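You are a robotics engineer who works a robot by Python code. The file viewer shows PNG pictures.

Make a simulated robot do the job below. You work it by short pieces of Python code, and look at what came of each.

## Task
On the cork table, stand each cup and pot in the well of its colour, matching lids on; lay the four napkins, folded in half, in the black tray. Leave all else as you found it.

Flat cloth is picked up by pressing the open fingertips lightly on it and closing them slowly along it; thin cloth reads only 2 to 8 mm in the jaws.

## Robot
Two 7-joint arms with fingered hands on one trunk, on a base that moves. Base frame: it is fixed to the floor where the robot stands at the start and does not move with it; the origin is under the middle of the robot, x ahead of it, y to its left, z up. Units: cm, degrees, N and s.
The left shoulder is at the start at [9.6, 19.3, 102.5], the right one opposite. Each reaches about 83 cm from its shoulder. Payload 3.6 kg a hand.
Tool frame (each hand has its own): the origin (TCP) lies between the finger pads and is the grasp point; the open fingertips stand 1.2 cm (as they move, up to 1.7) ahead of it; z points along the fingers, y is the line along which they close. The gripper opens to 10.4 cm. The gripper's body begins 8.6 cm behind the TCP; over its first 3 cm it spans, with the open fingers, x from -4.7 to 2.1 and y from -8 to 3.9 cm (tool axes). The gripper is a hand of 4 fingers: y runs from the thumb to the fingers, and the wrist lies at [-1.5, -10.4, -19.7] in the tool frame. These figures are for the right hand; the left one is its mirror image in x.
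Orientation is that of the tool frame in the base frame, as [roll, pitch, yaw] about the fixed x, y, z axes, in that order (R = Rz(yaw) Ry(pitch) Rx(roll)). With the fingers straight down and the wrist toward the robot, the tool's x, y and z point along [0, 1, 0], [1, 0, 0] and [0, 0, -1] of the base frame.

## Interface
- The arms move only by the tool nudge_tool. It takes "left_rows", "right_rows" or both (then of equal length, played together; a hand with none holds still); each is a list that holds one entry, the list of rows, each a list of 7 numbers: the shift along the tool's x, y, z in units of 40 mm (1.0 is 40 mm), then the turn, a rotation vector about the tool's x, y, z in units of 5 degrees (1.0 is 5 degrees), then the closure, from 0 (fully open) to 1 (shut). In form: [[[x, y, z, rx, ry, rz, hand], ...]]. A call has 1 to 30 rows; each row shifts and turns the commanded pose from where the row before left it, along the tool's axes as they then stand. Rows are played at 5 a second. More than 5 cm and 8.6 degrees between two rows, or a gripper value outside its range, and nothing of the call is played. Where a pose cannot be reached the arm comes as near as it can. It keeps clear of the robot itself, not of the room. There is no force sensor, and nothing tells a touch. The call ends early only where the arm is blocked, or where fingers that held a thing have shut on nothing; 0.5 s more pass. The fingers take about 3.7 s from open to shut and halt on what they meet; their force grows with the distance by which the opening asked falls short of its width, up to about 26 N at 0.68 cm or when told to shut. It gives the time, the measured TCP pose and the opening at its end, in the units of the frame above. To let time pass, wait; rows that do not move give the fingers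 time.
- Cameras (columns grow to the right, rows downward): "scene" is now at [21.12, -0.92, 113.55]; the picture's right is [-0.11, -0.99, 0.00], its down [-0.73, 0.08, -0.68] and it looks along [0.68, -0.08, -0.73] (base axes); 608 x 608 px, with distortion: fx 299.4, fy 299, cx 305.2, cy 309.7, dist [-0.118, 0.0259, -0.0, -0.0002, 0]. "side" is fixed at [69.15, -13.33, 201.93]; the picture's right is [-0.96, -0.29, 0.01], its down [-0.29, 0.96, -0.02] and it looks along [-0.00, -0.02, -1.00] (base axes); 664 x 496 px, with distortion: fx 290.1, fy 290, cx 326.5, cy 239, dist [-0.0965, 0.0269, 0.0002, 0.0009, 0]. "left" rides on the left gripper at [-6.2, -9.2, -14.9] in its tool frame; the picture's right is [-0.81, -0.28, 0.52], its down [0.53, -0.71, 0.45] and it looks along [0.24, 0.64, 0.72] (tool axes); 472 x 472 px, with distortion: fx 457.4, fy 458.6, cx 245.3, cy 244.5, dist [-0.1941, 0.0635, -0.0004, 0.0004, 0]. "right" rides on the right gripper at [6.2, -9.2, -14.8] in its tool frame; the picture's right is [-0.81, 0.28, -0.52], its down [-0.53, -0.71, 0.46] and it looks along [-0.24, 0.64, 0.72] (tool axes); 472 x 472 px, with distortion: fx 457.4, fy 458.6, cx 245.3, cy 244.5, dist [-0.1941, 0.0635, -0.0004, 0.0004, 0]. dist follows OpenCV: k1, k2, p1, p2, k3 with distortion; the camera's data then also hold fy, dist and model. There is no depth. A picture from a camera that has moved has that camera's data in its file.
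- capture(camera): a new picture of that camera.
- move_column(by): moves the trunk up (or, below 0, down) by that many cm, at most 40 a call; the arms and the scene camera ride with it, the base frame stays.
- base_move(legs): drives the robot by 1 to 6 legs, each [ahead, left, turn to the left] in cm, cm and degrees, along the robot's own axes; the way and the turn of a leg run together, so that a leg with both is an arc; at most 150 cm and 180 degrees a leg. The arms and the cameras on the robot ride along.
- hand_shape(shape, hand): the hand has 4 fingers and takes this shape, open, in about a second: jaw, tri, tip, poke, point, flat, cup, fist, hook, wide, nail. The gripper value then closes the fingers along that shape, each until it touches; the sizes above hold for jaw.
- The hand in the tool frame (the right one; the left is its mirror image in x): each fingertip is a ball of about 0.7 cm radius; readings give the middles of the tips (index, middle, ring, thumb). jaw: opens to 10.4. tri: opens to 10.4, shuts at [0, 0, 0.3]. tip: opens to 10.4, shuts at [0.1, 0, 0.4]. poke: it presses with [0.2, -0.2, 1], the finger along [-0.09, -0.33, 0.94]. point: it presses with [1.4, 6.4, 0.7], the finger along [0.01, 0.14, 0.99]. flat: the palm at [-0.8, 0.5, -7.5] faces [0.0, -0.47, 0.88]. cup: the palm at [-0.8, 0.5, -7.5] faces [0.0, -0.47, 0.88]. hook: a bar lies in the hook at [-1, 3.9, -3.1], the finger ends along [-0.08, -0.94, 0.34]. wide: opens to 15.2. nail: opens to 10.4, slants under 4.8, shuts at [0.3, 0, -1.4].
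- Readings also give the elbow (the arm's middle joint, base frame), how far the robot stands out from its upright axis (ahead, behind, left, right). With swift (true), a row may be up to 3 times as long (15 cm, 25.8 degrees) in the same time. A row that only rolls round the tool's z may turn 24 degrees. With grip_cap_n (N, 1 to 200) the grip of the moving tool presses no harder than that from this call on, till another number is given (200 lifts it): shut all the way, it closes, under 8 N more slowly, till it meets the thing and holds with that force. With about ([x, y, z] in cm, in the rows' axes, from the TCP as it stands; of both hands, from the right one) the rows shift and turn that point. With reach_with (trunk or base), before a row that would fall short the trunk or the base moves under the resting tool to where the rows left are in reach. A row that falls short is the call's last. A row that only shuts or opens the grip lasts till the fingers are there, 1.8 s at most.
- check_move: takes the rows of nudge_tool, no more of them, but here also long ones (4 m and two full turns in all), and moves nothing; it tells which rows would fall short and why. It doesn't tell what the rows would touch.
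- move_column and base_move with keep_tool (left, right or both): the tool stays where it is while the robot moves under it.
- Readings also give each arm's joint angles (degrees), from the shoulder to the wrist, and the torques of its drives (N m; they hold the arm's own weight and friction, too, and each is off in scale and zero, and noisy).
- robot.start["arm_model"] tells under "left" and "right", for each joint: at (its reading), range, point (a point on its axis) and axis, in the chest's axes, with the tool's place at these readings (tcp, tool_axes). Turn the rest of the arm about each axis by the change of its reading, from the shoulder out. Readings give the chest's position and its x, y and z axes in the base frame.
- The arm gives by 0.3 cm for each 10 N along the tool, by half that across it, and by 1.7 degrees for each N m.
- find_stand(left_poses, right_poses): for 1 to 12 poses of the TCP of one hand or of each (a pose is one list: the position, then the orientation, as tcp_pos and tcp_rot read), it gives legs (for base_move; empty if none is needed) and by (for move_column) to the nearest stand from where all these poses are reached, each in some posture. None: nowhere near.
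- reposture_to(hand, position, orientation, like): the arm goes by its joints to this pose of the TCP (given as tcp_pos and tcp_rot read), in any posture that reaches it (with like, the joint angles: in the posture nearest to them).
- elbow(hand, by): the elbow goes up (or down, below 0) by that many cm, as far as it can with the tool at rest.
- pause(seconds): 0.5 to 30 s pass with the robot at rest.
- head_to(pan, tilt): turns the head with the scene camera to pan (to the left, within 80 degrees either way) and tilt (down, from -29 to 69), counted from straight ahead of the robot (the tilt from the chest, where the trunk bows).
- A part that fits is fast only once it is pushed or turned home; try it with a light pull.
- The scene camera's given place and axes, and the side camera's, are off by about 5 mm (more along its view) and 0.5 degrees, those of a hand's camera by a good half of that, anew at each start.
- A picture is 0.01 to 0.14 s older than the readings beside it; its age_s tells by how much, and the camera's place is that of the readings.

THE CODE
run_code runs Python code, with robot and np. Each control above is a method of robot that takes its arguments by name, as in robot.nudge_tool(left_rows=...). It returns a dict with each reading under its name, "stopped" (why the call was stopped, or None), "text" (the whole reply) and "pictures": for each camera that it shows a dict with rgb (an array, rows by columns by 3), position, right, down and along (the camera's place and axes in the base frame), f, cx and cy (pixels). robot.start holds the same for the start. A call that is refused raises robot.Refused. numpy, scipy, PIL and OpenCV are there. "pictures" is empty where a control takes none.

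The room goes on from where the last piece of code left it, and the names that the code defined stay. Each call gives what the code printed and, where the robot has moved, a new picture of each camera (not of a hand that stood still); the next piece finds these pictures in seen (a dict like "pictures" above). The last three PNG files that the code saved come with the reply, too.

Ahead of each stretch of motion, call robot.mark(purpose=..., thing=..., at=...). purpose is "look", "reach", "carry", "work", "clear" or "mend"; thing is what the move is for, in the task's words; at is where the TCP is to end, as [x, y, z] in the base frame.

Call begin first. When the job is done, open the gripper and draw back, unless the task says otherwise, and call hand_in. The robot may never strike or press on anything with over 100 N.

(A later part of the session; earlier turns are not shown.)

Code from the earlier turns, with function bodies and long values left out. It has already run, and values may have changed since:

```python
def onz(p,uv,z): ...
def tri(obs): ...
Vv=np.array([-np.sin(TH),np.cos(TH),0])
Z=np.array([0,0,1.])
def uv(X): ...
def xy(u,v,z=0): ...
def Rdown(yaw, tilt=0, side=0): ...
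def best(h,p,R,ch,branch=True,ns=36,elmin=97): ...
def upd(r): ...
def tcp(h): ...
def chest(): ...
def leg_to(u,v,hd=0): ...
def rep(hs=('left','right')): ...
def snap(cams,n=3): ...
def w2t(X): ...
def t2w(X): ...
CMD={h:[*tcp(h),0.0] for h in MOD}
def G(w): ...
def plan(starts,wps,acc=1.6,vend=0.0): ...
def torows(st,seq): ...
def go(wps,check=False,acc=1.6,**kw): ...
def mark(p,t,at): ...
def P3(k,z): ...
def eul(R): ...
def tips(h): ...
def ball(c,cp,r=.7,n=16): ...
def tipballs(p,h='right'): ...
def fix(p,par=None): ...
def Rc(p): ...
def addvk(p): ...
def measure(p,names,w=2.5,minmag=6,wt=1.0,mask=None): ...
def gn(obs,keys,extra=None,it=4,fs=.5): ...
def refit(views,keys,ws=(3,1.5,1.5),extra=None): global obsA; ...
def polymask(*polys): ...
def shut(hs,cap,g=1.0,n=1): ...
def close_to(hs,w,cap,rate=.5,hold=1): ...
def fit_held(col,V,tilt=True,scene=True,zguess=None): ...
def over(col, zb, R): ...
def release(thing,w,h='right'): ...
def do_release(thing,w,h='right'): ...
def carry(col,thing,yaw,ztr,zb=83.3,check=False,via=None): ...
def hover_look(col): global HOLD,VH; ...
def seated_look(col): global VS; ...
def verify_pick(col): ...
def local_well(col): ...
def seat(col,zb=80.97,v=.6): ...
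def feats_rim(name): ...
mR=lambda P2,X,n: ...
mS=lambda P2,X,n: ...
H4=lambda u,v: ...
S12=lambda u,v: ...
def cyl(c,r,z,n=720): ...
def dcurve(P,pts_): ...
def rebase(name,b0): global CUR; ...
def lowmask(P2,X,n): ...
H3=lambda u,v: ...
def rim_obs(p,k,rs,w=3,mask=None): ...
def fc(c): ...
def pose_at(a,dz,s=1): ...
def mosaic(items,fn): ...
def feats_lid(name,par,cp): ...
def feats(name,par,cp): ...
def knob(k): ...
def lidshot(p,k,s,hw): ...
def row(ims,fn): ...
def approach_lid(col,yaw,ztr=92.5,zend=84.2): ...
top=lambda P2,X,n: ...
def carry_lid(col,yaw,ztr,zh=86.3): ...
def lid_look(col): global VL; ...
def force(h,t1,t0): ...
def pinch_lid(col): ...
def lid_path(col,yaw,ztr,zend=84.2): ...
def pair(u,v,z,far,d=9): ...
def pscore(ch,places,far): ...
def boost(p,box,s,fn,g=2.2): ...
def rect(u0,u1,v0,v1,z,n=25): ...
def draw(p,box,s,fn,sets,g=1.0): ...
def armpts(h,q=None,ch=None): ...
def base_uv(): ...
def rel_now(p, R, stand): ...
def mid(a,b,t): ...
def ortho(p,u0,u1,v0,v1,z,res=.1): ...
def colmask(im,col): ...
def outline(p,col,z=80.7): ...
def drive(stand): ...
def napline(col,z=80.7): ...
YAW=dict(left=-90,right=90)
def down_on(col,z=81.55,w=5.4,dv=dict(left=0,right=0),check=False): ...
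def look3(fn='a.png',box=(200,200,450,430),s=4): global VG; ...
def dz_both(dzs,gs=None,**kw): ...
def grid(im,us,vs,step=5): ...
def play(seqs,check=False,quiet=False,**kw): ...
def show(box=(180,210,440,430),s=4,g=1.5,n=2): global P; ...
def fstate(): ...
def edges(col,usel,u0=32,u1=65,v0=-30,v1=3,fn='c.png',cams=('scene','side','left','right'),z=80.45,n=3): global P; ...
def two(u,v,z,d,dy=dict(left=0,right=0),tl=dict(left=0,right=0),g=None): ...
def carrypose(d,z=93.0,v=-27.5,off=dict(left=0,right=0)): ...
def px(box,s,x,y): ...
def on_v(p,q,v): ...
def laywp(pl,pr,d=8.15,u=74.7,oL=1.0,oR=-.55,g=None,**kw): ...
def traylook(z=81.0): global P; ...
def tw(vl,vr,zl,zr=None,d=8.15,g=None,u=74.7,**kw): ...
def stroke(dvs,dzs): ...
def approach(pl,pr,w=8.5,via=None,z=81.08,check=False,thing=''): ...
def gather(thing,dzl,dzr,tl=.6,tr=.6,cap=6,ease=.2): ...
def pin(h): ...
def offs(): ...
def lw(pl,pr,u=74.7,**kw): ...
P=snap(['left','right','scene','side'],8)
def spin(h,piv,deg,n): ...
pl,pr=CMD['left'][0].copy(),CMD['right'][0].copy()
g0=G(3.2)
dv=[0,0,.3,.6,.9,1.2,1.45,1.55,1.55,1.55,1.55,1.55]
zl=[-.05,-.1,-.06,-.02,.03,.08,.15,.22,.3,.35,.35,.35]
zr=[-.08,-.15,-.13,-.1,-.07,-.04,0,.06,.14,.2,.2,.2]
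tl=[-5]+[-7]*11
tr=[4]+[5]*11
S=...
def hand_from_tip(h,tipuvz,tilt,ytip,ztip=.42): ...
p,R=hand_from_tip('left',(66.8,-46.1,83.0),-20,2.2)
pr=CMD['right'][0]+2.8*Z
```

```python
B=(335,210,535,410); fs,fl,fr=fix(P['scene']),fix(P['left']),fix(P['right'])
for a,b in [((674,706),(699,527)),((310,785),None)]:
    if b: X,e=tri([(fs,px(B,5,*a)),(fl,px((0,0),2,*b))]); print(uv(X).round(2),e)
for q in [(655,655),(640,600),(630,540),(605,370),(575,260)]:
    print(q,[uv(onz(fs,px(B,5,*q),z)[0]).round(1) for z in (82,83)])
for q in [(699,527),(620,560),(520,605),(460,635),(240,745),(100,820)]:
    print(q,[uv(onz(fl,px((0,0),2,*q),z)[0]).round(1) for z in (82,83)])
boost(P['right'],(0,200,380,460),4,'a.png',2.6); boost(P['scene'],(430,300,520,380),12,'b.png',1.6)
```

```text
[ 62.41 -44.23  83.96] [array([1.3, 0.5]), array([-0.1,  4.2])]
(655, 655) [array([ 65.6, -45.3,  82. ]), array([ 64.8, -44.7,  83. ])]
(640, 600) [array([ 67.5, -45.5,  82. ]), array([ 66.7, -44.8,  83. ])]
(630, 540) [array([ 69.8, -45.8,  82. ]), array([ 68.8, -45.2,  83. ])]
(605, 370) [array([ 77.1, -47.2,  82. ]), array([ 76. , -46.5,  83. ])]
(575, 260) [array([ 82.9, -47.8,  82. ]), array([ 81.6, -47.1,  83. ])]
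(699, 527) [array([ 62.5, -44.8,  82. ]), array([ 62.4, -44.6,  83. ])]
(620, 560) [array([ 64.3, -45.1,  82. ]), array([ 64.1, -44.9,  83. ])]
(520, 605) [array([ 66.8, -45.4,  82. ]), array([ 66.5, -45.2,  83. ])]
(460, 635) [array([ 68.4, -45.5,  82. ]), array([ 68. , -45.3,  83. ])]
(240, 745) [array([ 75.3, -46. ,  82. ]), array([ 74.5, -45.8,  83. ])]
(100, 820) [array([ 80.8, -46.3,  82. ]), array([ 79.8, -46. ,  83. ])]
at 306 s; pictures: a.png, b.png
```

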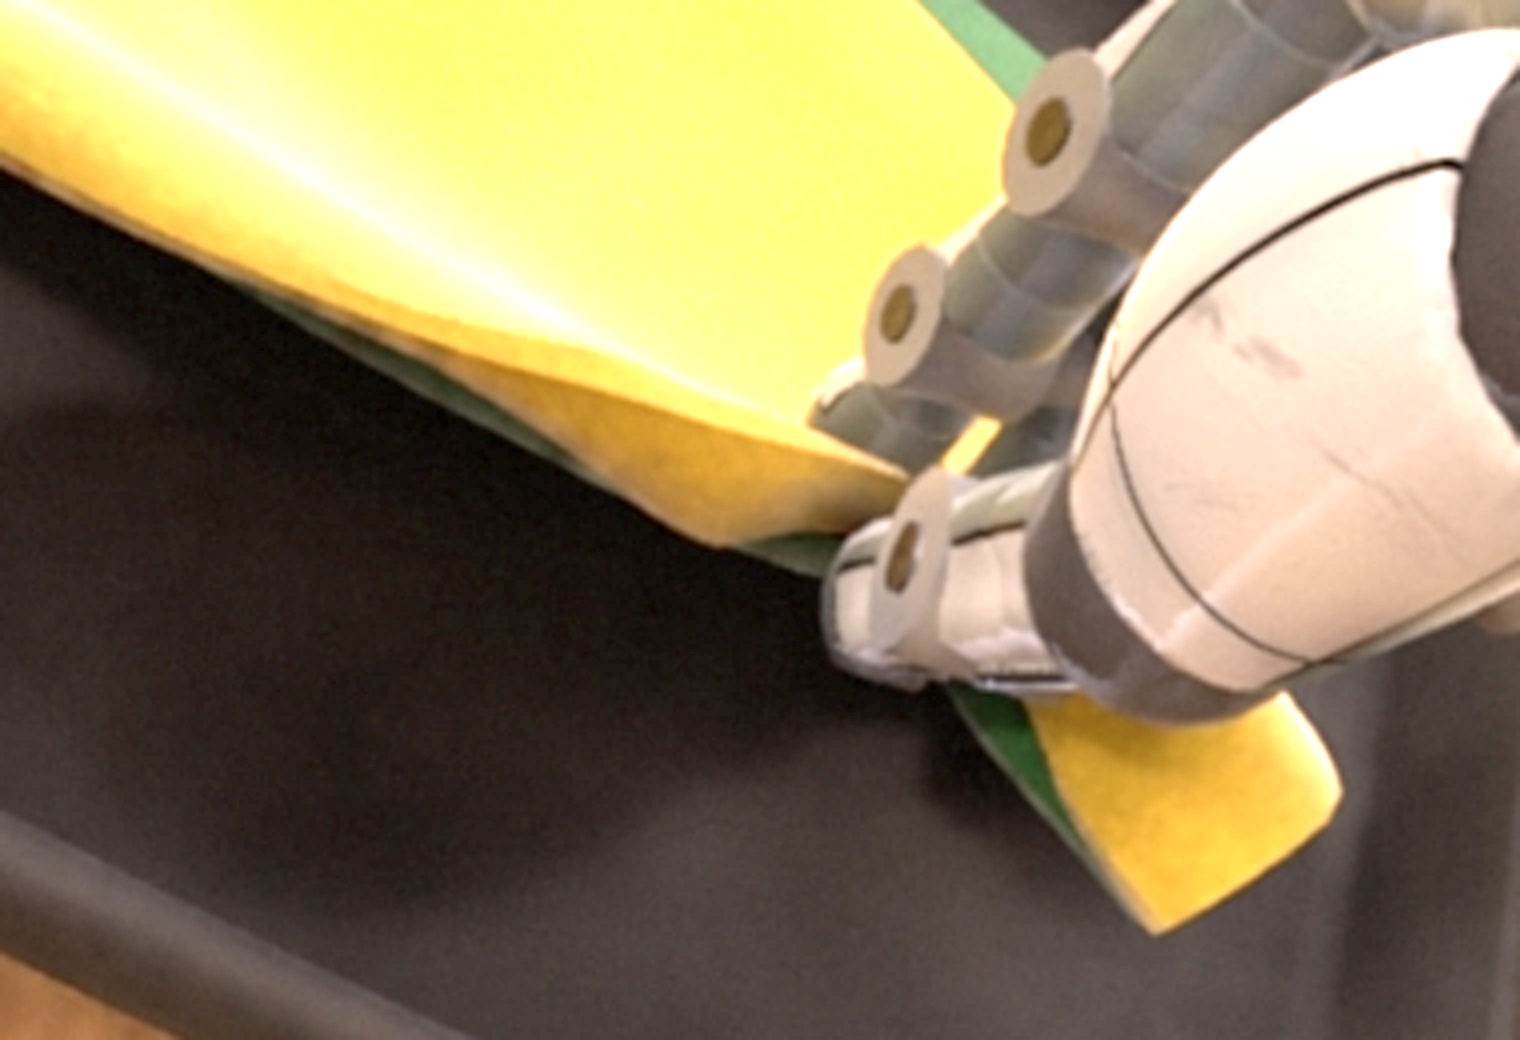

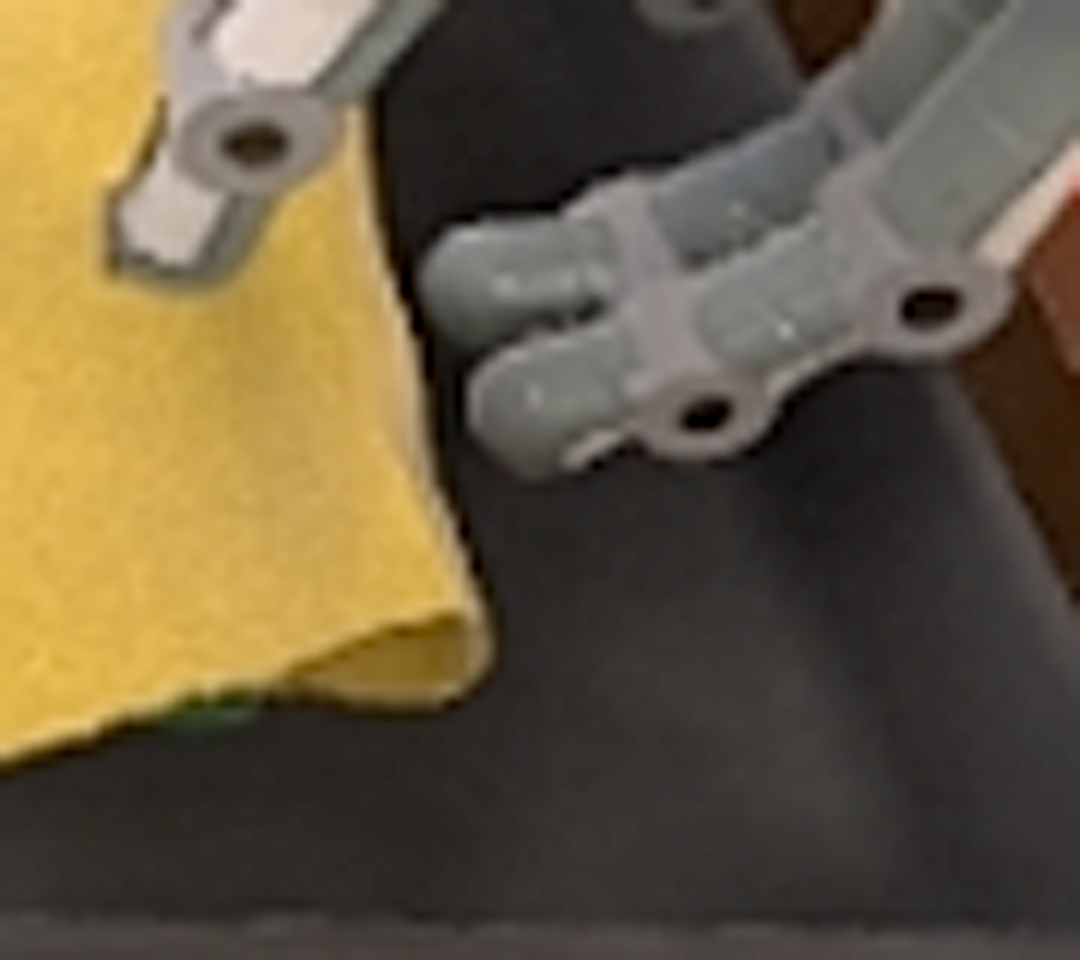

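```python
R=Rdown(-90,-22)
F=[(-46.25,82.6,4.8),(-46.1,82.0,4.8),(-45.9,81.65,4.8),(-45.4,81.6,4.8),(-44.8,81.6,4.3),(-44.35,81.7,3.7),(-44.1,81.95,3.1),(-43.95,82.25,2.5),(-43.85,82.5,1.9),(-43.8,82.65,1.5),(-43.8,82.7,1.5),(-43.8,82.7,1.5),(-43.8,82.7,1.5)]
S={'left':[(hand_from_tip('left',(66.9,v,z),-22,s/2-.05,.36)[0],R,CMD['left'][2] if i<4 else 1.) for i,(v,z,s) in enumerate(F)]}
play(S,check=True)
mark('mend','yellow napkin',S['left'][-1][0])
play(S,grip_cap_n=6); fstate()
for h in YAW: print(h,[uv(t).round(2) for t in tips(h)])
traylook(81.5)
```

```text
13 rows; every row is in reach
left fingertips at the last pose, as now bent (base frame): [[76.4, -24.0, 82.0], [78.1, -23.4, 82.0], [79.5, -22.4, 88.6], [76.1, -19.5, 83.9]]
left rows 13 err [-0.03 -0.01  0.15] [-1.3 -0.5  0. ]
t 309.3 stopped None base [ 18.88 -27.84] 9.9 chest [33.36, -17.4, 103.68]
left [ 66.83 -43.35  83.45] yaw -89.9 zaxis [0.002, 0.352, -0.936] w 0.0 q [131.9, -18.1, -90.7, 61.0, 101.4, -75.0, -21.5]
right [ 81.49 -43.61  85.32] yaw 90.0 zaxis [0.002, 0.003, -1.0] w 0.0 q [114.2, 51.7, -63.6, 71.4, 110.0, -85.3, -61.3]
left [ 0.6 -1.1  2.5] [[-0.9, 0.31, 0.43], [0.92, 0.39, 0.51], [2.47, -0.62, -6.19], [0.11, -0.95, 0.45]] [82.94 82.84 89.47 83.36]
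right [-0.1  0.7 -0.8] [[1.02, 0.32, 0.38], [-0.82, 0.52, 0.5], [-2.55, -0.37, -6.65], [0.1, -1.09, 0.39]] [84.94 84.82 91.97 84.93]
left [array([ 65.97, -43.44,  82.94]), array([ 67.79, -43.48,  82.84]), array([ 69.33, -44.89,  89.47]), array([ 66.98, -42.25,  83.36])]
right [array([ 80.5 , -43.22,  84.94]), array([ 82.34, -43.02,  84.82]), array([ 84.06, -43.93,  91.97]), array([ 81.43, -44.63,  84.93])]
at 309 s; pictures: scene, left, side, a.png, b.png
```

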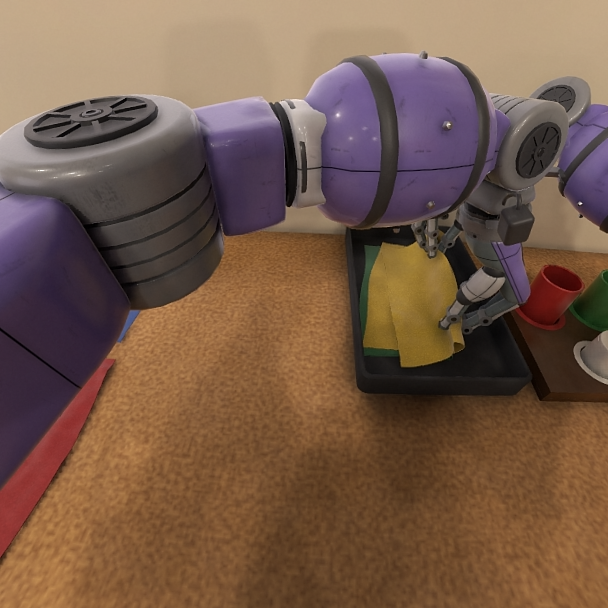

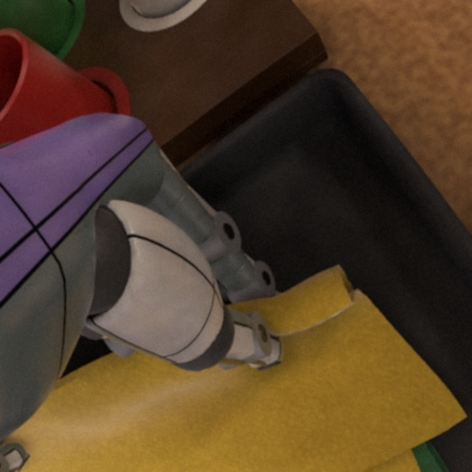

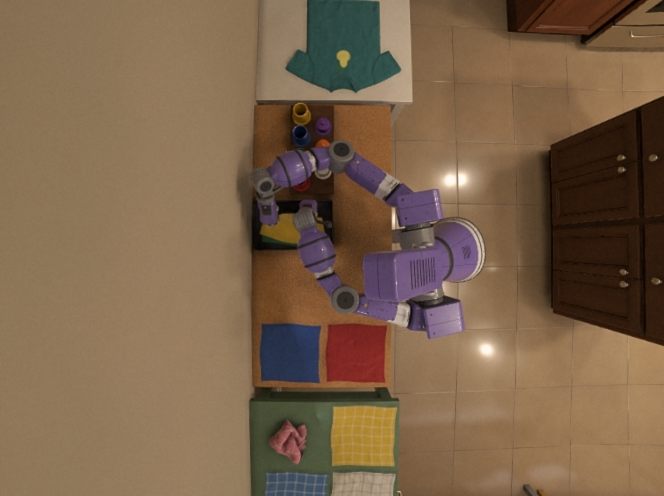

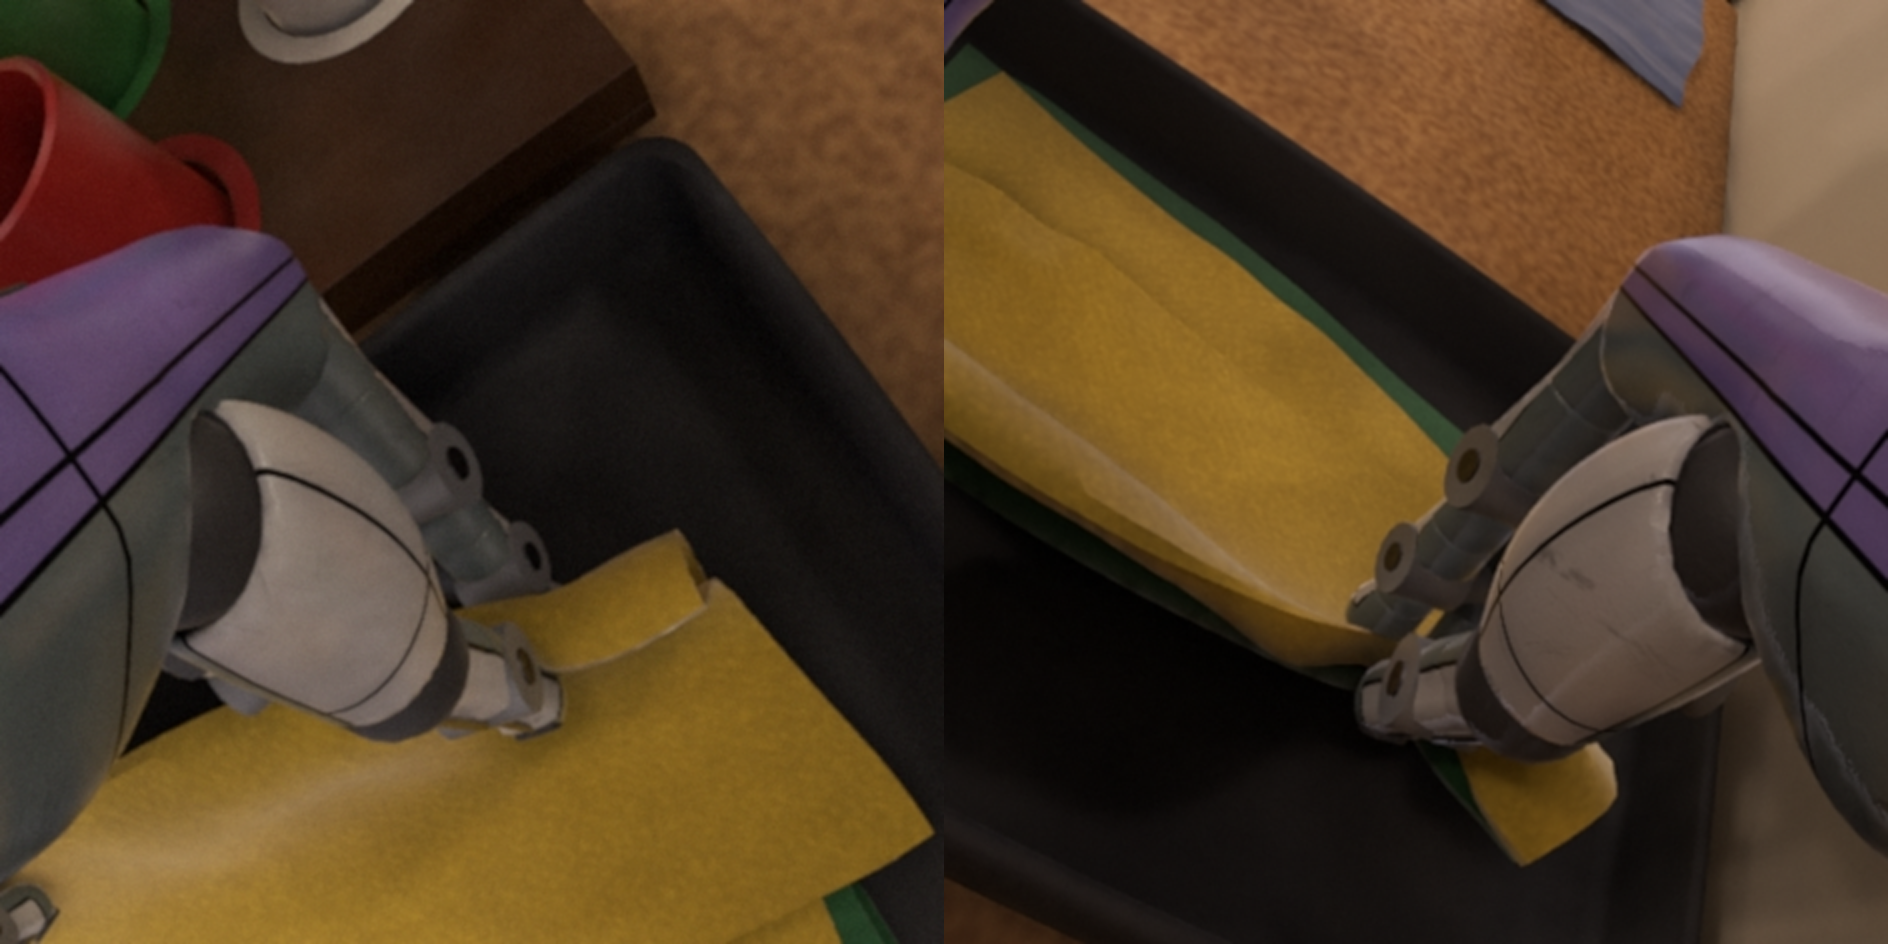

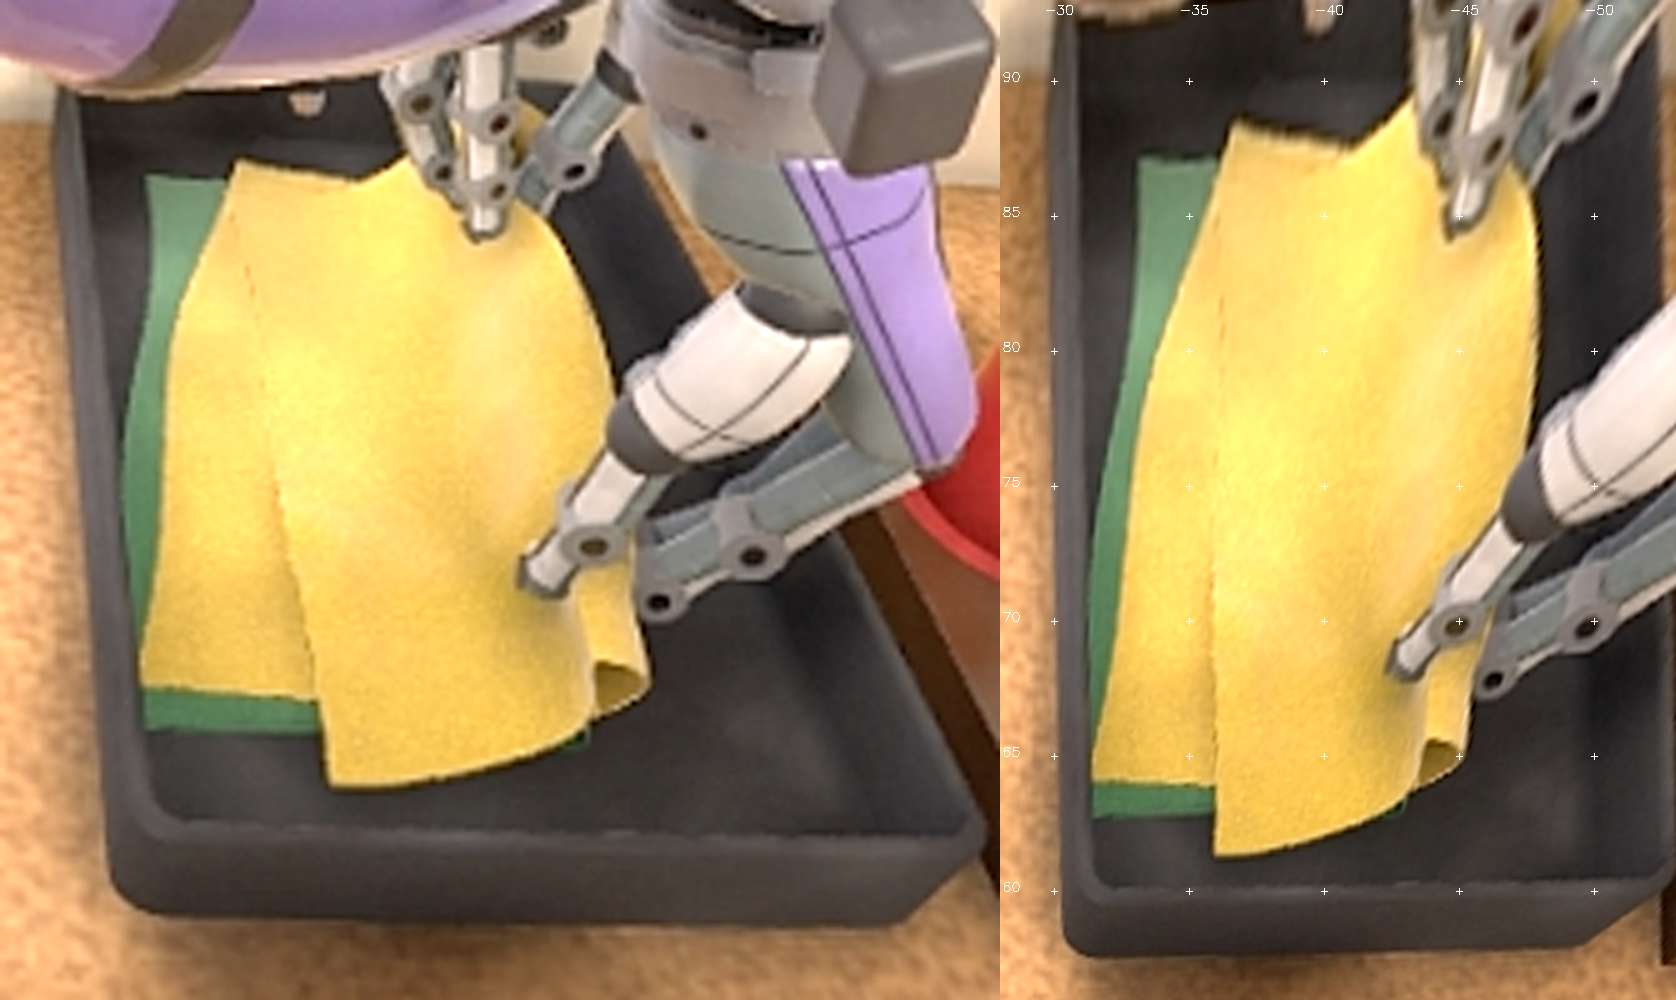

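```python
OFF={h:np.linalg.solve(tcp(h)[1],w2t(xy(*pin(h)))-tcp(h)[0]) for h in YAW}; print(OFF,{h:pin(h).round(2) for h in YAW})
def pw(L,R_,tl=0,tr=0,g=None,**kw):
    o={}
    for h,q,t in (('left',L,tl),('right',R_,tr)):
        R=Rdown(YAW[h],t); o[h]=(w2t(xy(*q))-R@OFF[h],R,g)
    return dict(o,**kw)
wps=[pw((66.9,-42.7,86.0),(81.4,-43.0,86.6),tl=-12,v=1.0,b=1.2),pw((67.2,-38.5,89.3),(81.6,-39.0,90.0),tl=-4,v=1.2,b=1.5),pw((67.5,-34.6,90.0),(81.8,-36.0,90.8),v=1.0)]
go(wps,check=True)
mark('mend','yellow napkin',(wps[-1]['left'][0]+wps[-1]['right'][0])/2)
go(wps,grip_cap_n=6); rep(['left','right']); print({h:pin(h).round(2) for h in YAW})
traylook(81.5)
```

```text
{'left': array([ 0.06, -0.3 ,  0.46]), 'right': array([ 0.1 , -0.33,  0.41])} {'left': array([ 66.93, -42.85,  83.13]), 'right': array([ 81.42, -43.87,  84.9 ])}
15 rows; every row is in reach
left fingertips at the last pose, as now bent (base frame): [[73.8, -14.0, 90.0], [75.5, -13.6, 89.9], [76.7, -11.9, 96.5], [74.4, -12.6, 89.9]]
right fingertips at the last pose, as now bent (base frame): [[87.7, -10.1, 90.7], [89.4, -9.4, 90.6], [91.3, -9.8, 97.7], [89.0, -11.2, 90.7]]
left rows 15 err [-0.1   0.13 -0.06] [-1.2 -0.5 -0.1]
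right rows 15 err [ 0.04 -0.   -0.07] [ 0.2 -0.   0. ]
t 312.9 stopped None base [ 18.88 -27.84] 9.9 chest [33.36, -17.41, 103.68]
left [ 67.31 -34.83  90.4 ] yaw -90.1 zaxis [0.002, -0.023, -1.0] w 0.0 q [130.9, 11.0, -82.1, 87.6, 109.3, -63.6, -25.2]
right [ 81.91 -35.73  91.14] yaw 90.0 zaxis [0.002, 0.003, -1.0] w 0.0 q [122.5, 42.5, -65.7, 70.4, 109.1, -86.0, -50.7]
{'left': array([ 67.4 , -34.48,  89.93]), 'right': array([ 81.84, -36.  ,  90.72])}
at 313 s; pictures: scene, right, left, side, a.png, b.png
```

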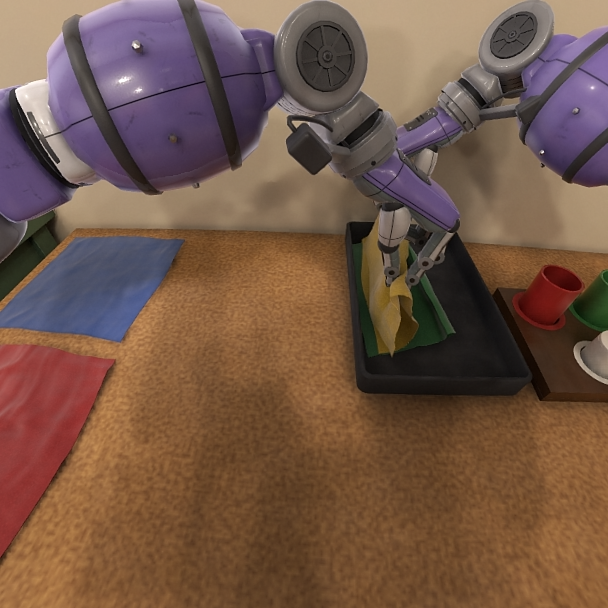

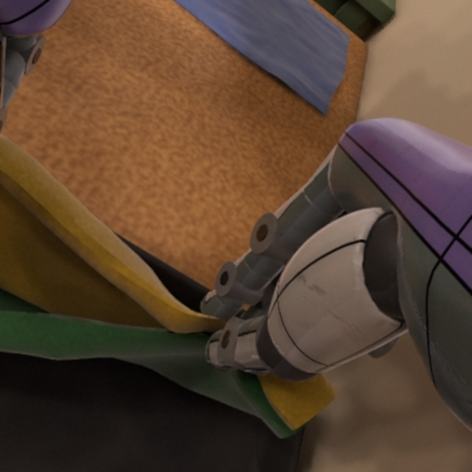

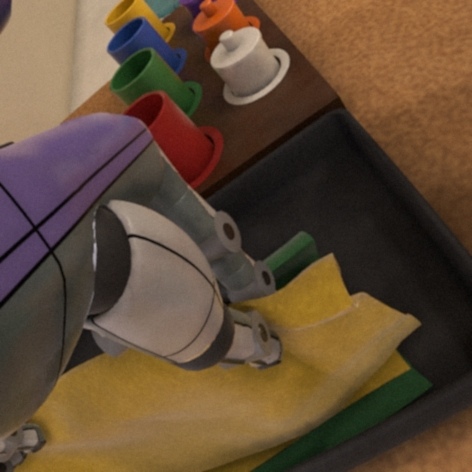

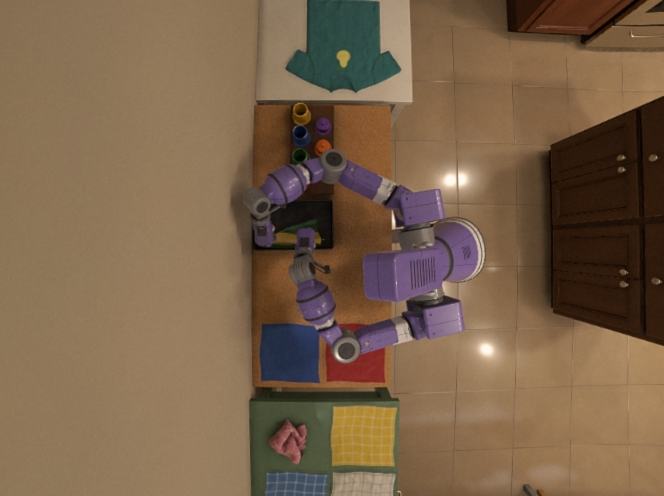

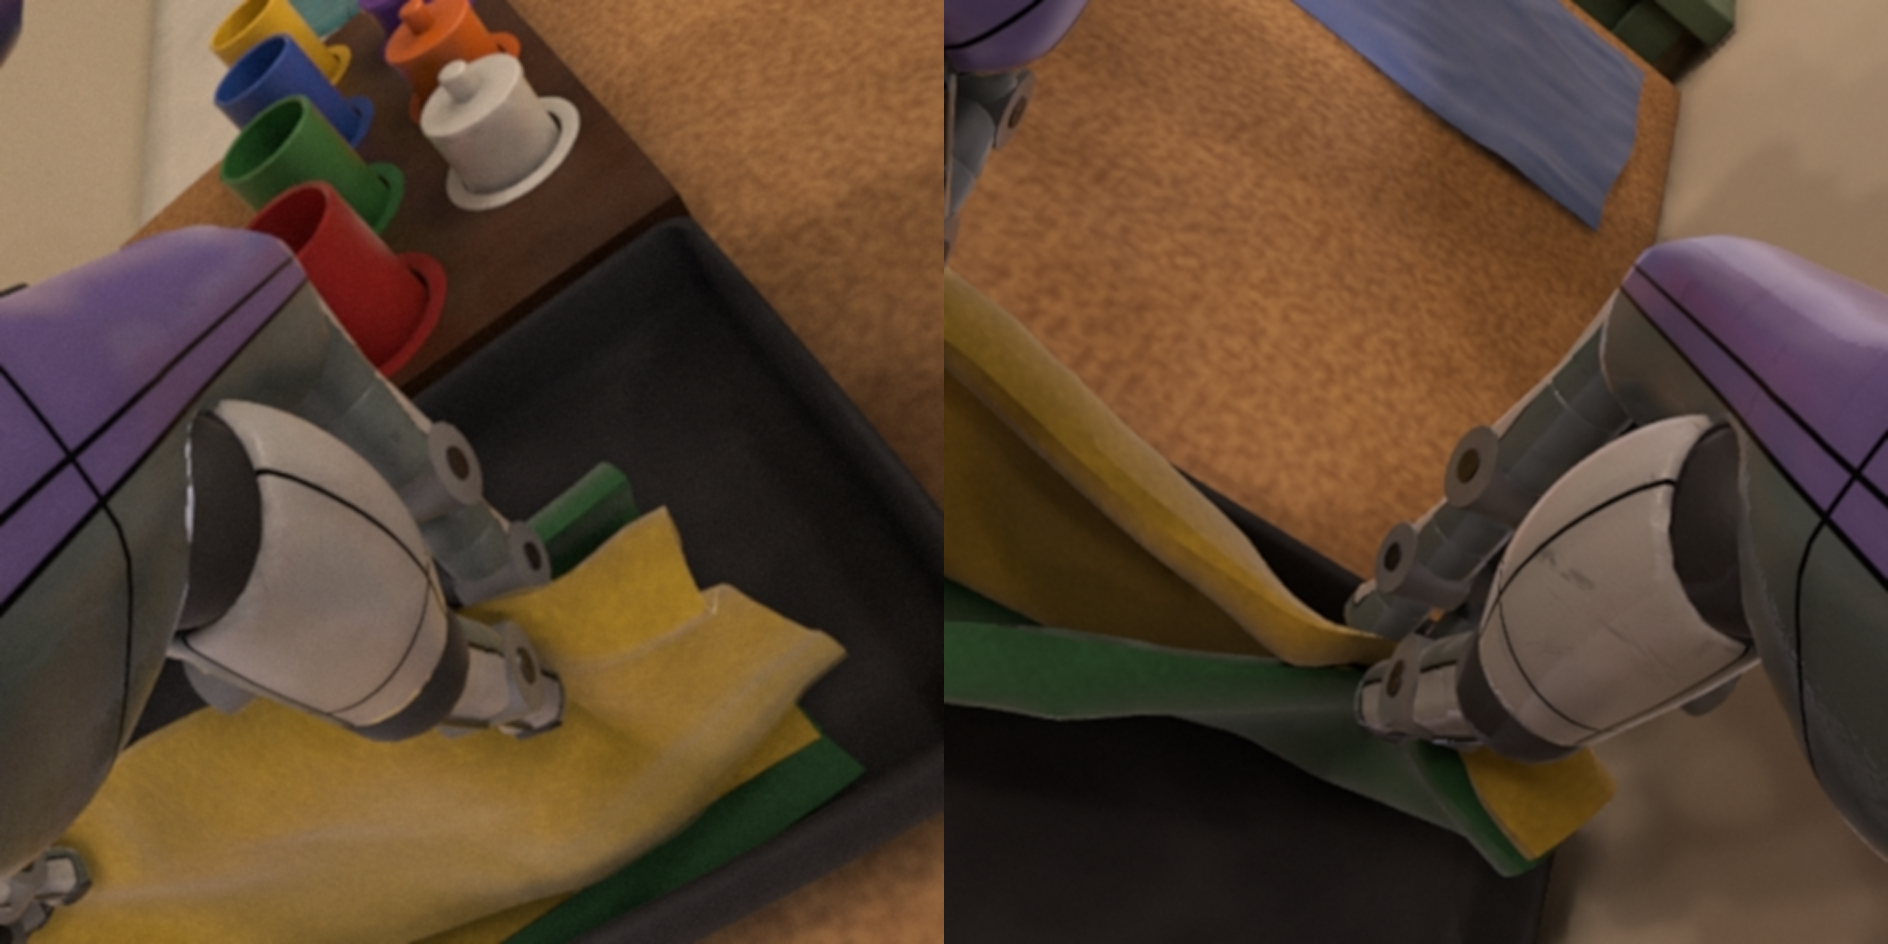

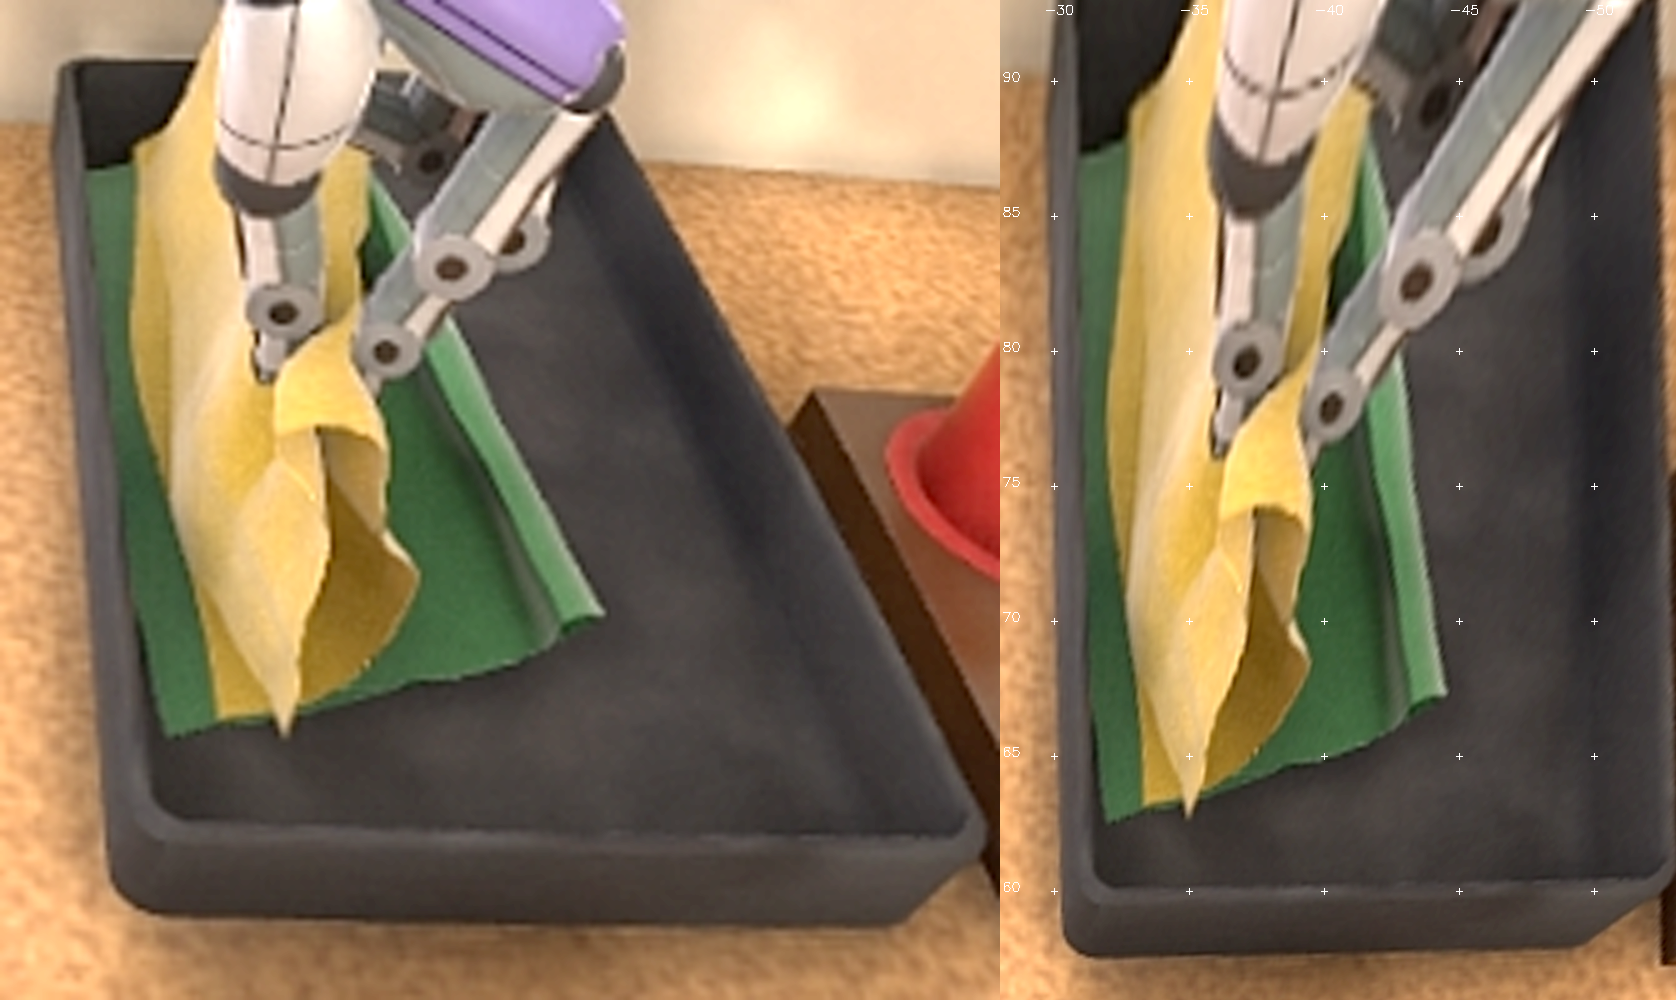

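```python
B=(335,210,535,410); fs,fl,fr=fix(P['scene']),fix(P['left']),fix(P['right'])
for n,a,b in [('Lcorner',(287,738),(845,654)),('Rcorner',(218,720),(822,737)),('gcorner',(168,737),(865,768)),('gloop',(600,612),(607,464)),('yloop',(385,445),(665,507))]:
    X,e=tri([(fs,px(B,5,*a)),(fl,px((0,0),2,*b))]); print(n,uv(X).round(2),e)
for q in [(218,720),(200,590),(165,480),(132,340),(135,160),(172,490),(170,330),(165,250)]:
    print(q,[uv(onz(fs,px(B,5,*q),z)[0]).round(1) for z in (81.5,83,85)])
P2=snap(['scene','left'],6)
boost(P2['scene'],(345,215,445,365),9,'b.png',1.7); boost(P2['left'],(0,250,472,472),4,'a.png',1.5)
```

```text
Lcorner [ 61.95 -34.59  82.54] [array([-0.7,  0.2]), array([-1.1, -1.4])]
Rcorner [ 63.58 -33.46  80.91] [array([ 0.1, -0. ]), array([0.1, 0.2])]
gcorner [ 62.98 -32.15  80.9 ] [array([ 0.3, -0.1]), array([0.5, 0.7])]
gloop [ 64.95 -42.62  84.32] [array([-0.4,  0.3]), array([-0.7, -0.7])]
yloop [ 63.13 -34.89  91.5 ] [array([-0.,  0.]), array([-0., -0.])]
(218, 720) [array([ 63.2, -33.3,  81.5]), array([ 62.1, -32.9,  83. ]), array([ 60.7, -32.4,  85. ])]
(200, 590) [array([ 67.5, -33.2,  81.5]), array([ 66.2, -32.8,  83. ]), array([ 64.5, -32.3,  85. ])]
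(165, 480) [array([ 71.6, -32.6,  81.5]), array([ 70.1, -32.2,  83. ]), array([ 68.2, -31.8,  85. ])]
(132, 340) [array([ 77.8, -32. ,  81.5]), array([ 76. , -31.7,  83. ]), array([ 73.7, -31.2,  85. ])]
(135, 160) [array([ 88.1, -32.8,  81.5]), array([ 85.8, -32.4,  83. ]), array([ 82.8, -32. ,  85. ])]
(172, 490) [array([ 71.2, -32.7,  81.5]), array([ 69.8, -32.4,  83. ]), array([ 67.8, -31.9,  85. ])]
(170, 330) [array([ 78.4, -33.3,  81.5]), array([ 76.6, -32.9,  83. ]), array([ 74.2, -32.4,  85. ])]
(165, 250) [array([ 82.7, -33.5,  81.5]), array([ 80.7, -33.1,  83. ]), array([ 78. , -32.5,  85. ])]
at 313 s; pictures: b.png, a.png
```

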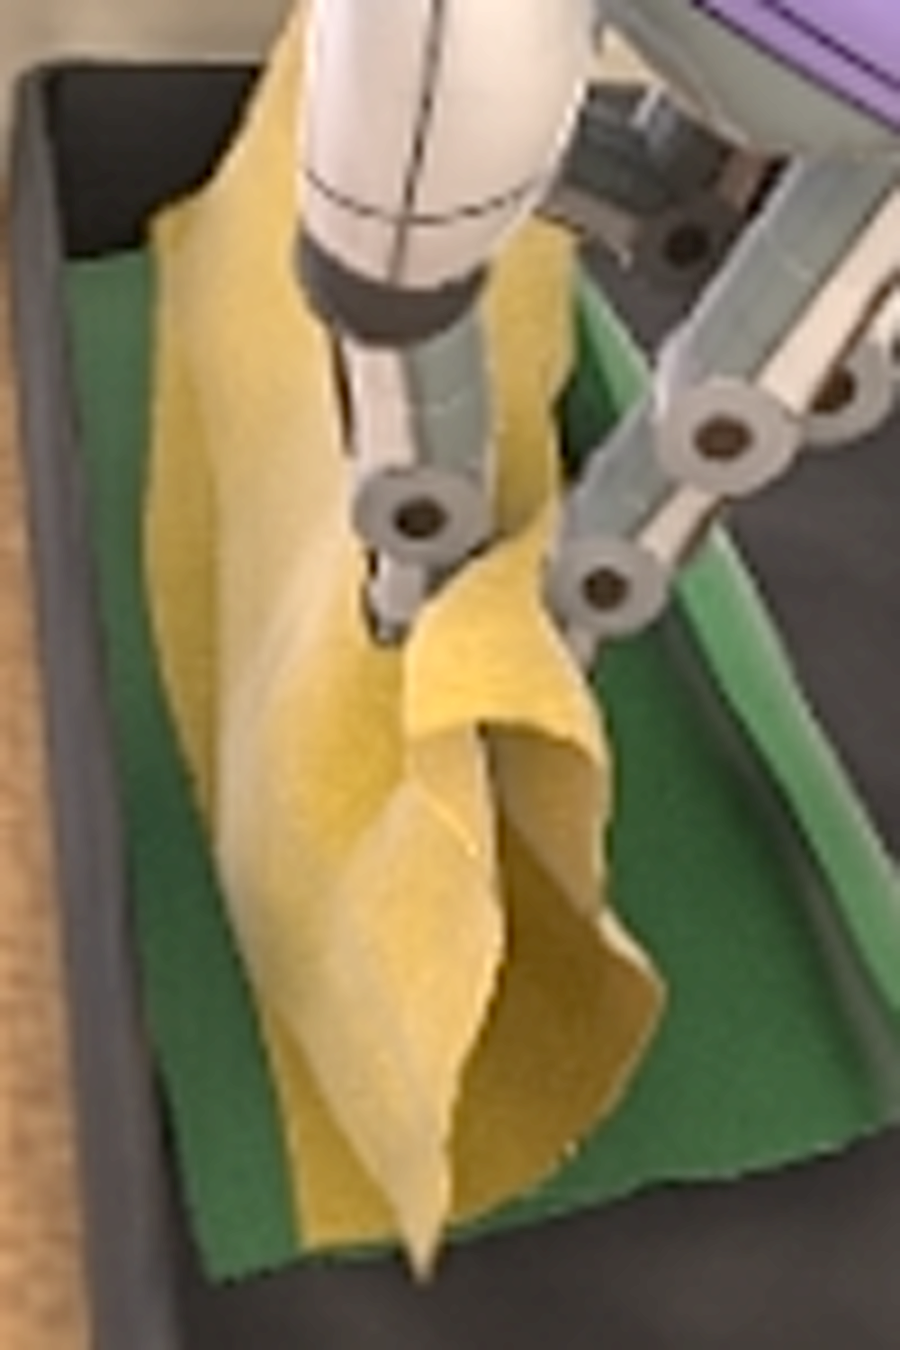

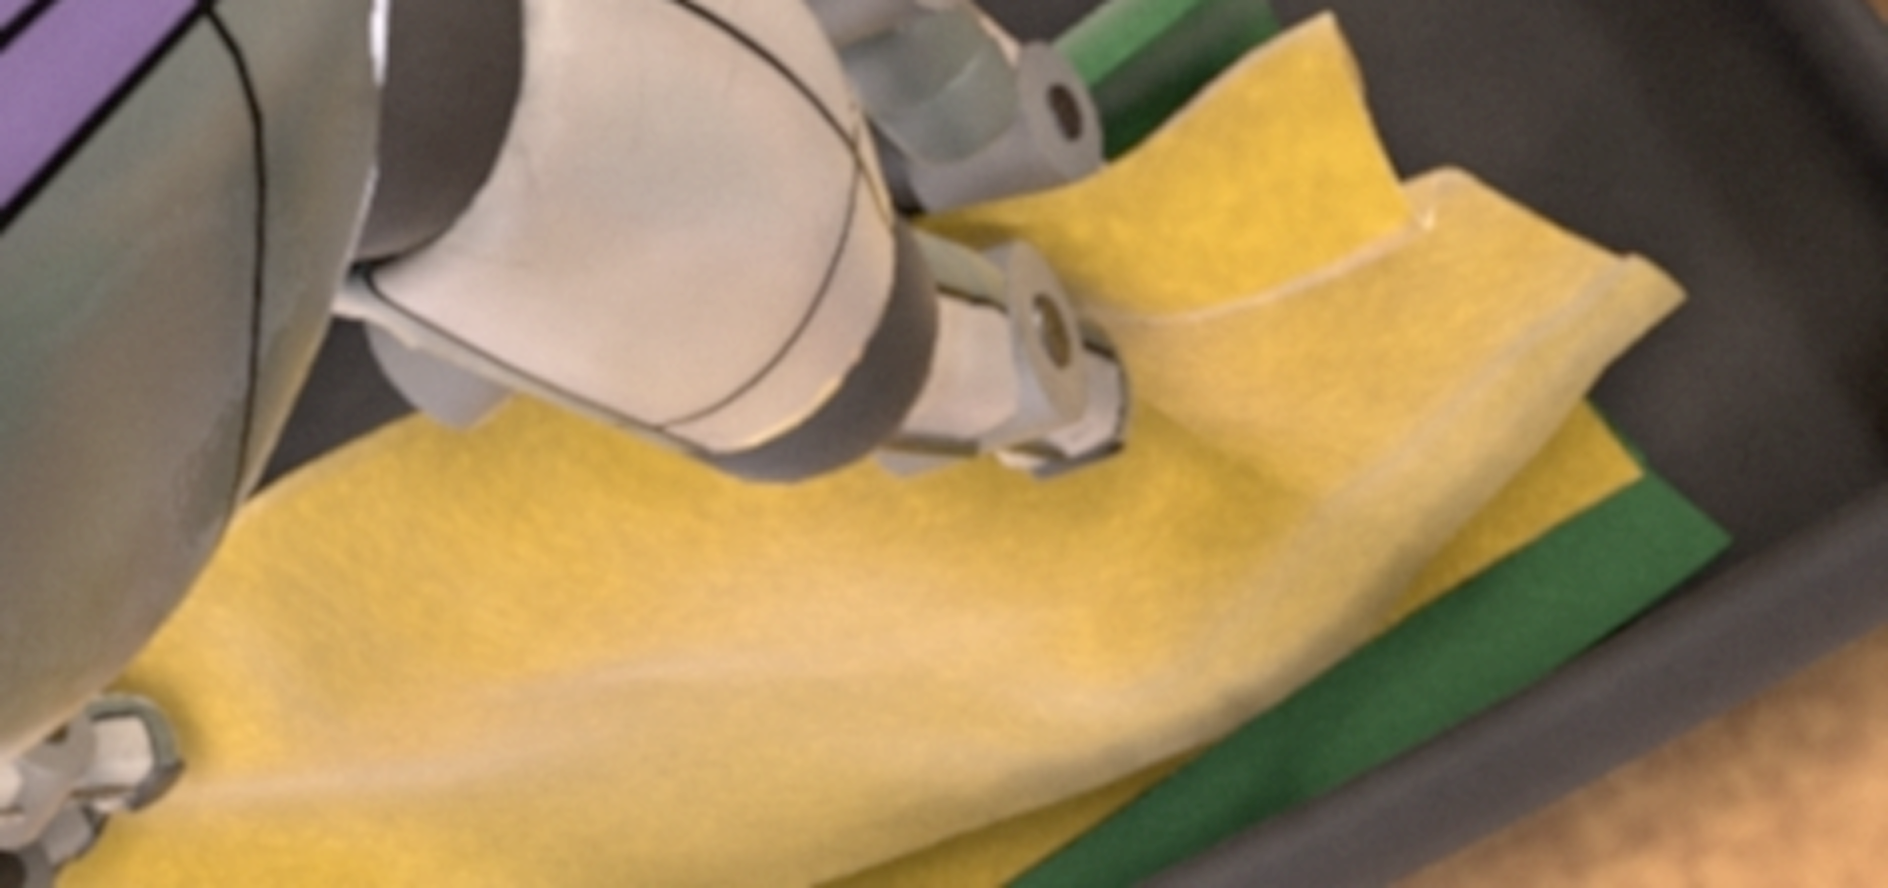

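```python
wps=[pw((68.5,-33.8,89.7),(82.5,-35.5,90.6),v=.8,b=.4),pw((68.6,-33.9,88.6),(82.6,-35.7,89.8),v=.7,b=.4),pw((68.6,-35.5,87.6),(82.6,-37.3,88.7),tl=-4,tr=2,v=.9,b=.8),pw((68.5,-37.2,86.1),(82.6,-39.0,87.0),tl=-9,tr=5,v=.9)]
go(wps,check=True)
mark('mend','yellow napkin',(wps[-1]['left'][0]+wps[-1]['right'][0])/2)
go(wps,grip_cap_n=6); rep(['left','right']); print({h:pin(h).round(2) for h in YAW})
traylook(81.5)
```

```text
10 rows; every row is in reach
left fingertips at the last pose, as now bent (base frame): [[75.5, -16.3, 86.1], [77.3, -15.9, 86.0], [78.8, -15.4, 93.1], [76.1, -14.9, 86.2]]
right fingertips at the last pose, as now bent (base frame): [[89.4, -12.8, 87.0], [91.0, -12.0, 86.9], [93.1, -13.0, 93.9], [90.6, -13.8, 86.9]]
left rows 10 err [-0.1   0.14  0.03] [-1.5 -0.3 -0.1]
right rows 10 err [ 0.07 -0.03 -0.02] [0.  0.2 0. ]
t 315.6 stopped None base [ 18.88 -27.84] 9.9 chest [33.34, -17.42, 103.81]
left [ 68.3  -37.48  86.54] yaw -90.1 zaxis [-0.002, 0.131, -0.991] w 0.0 q [131.5, 0.8, -87.4, 77.8, 106.3, -66.5, -24.9]
right [ 82.73 -38.8   87.42] yaw 90.0 zaxis [-0.004, 0.089, -0.996] w 0.0 q [115.7, 46.0, -62.6, 67.7, 111.9, -83.7, -59.4]
{'left': array([ 68.4 , -37.07,  86.12]), 'right': array([ 82.67, -39.03,  86.98])}
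at 316 s; pictures: scene, right, left, side, a.png, b.png
```

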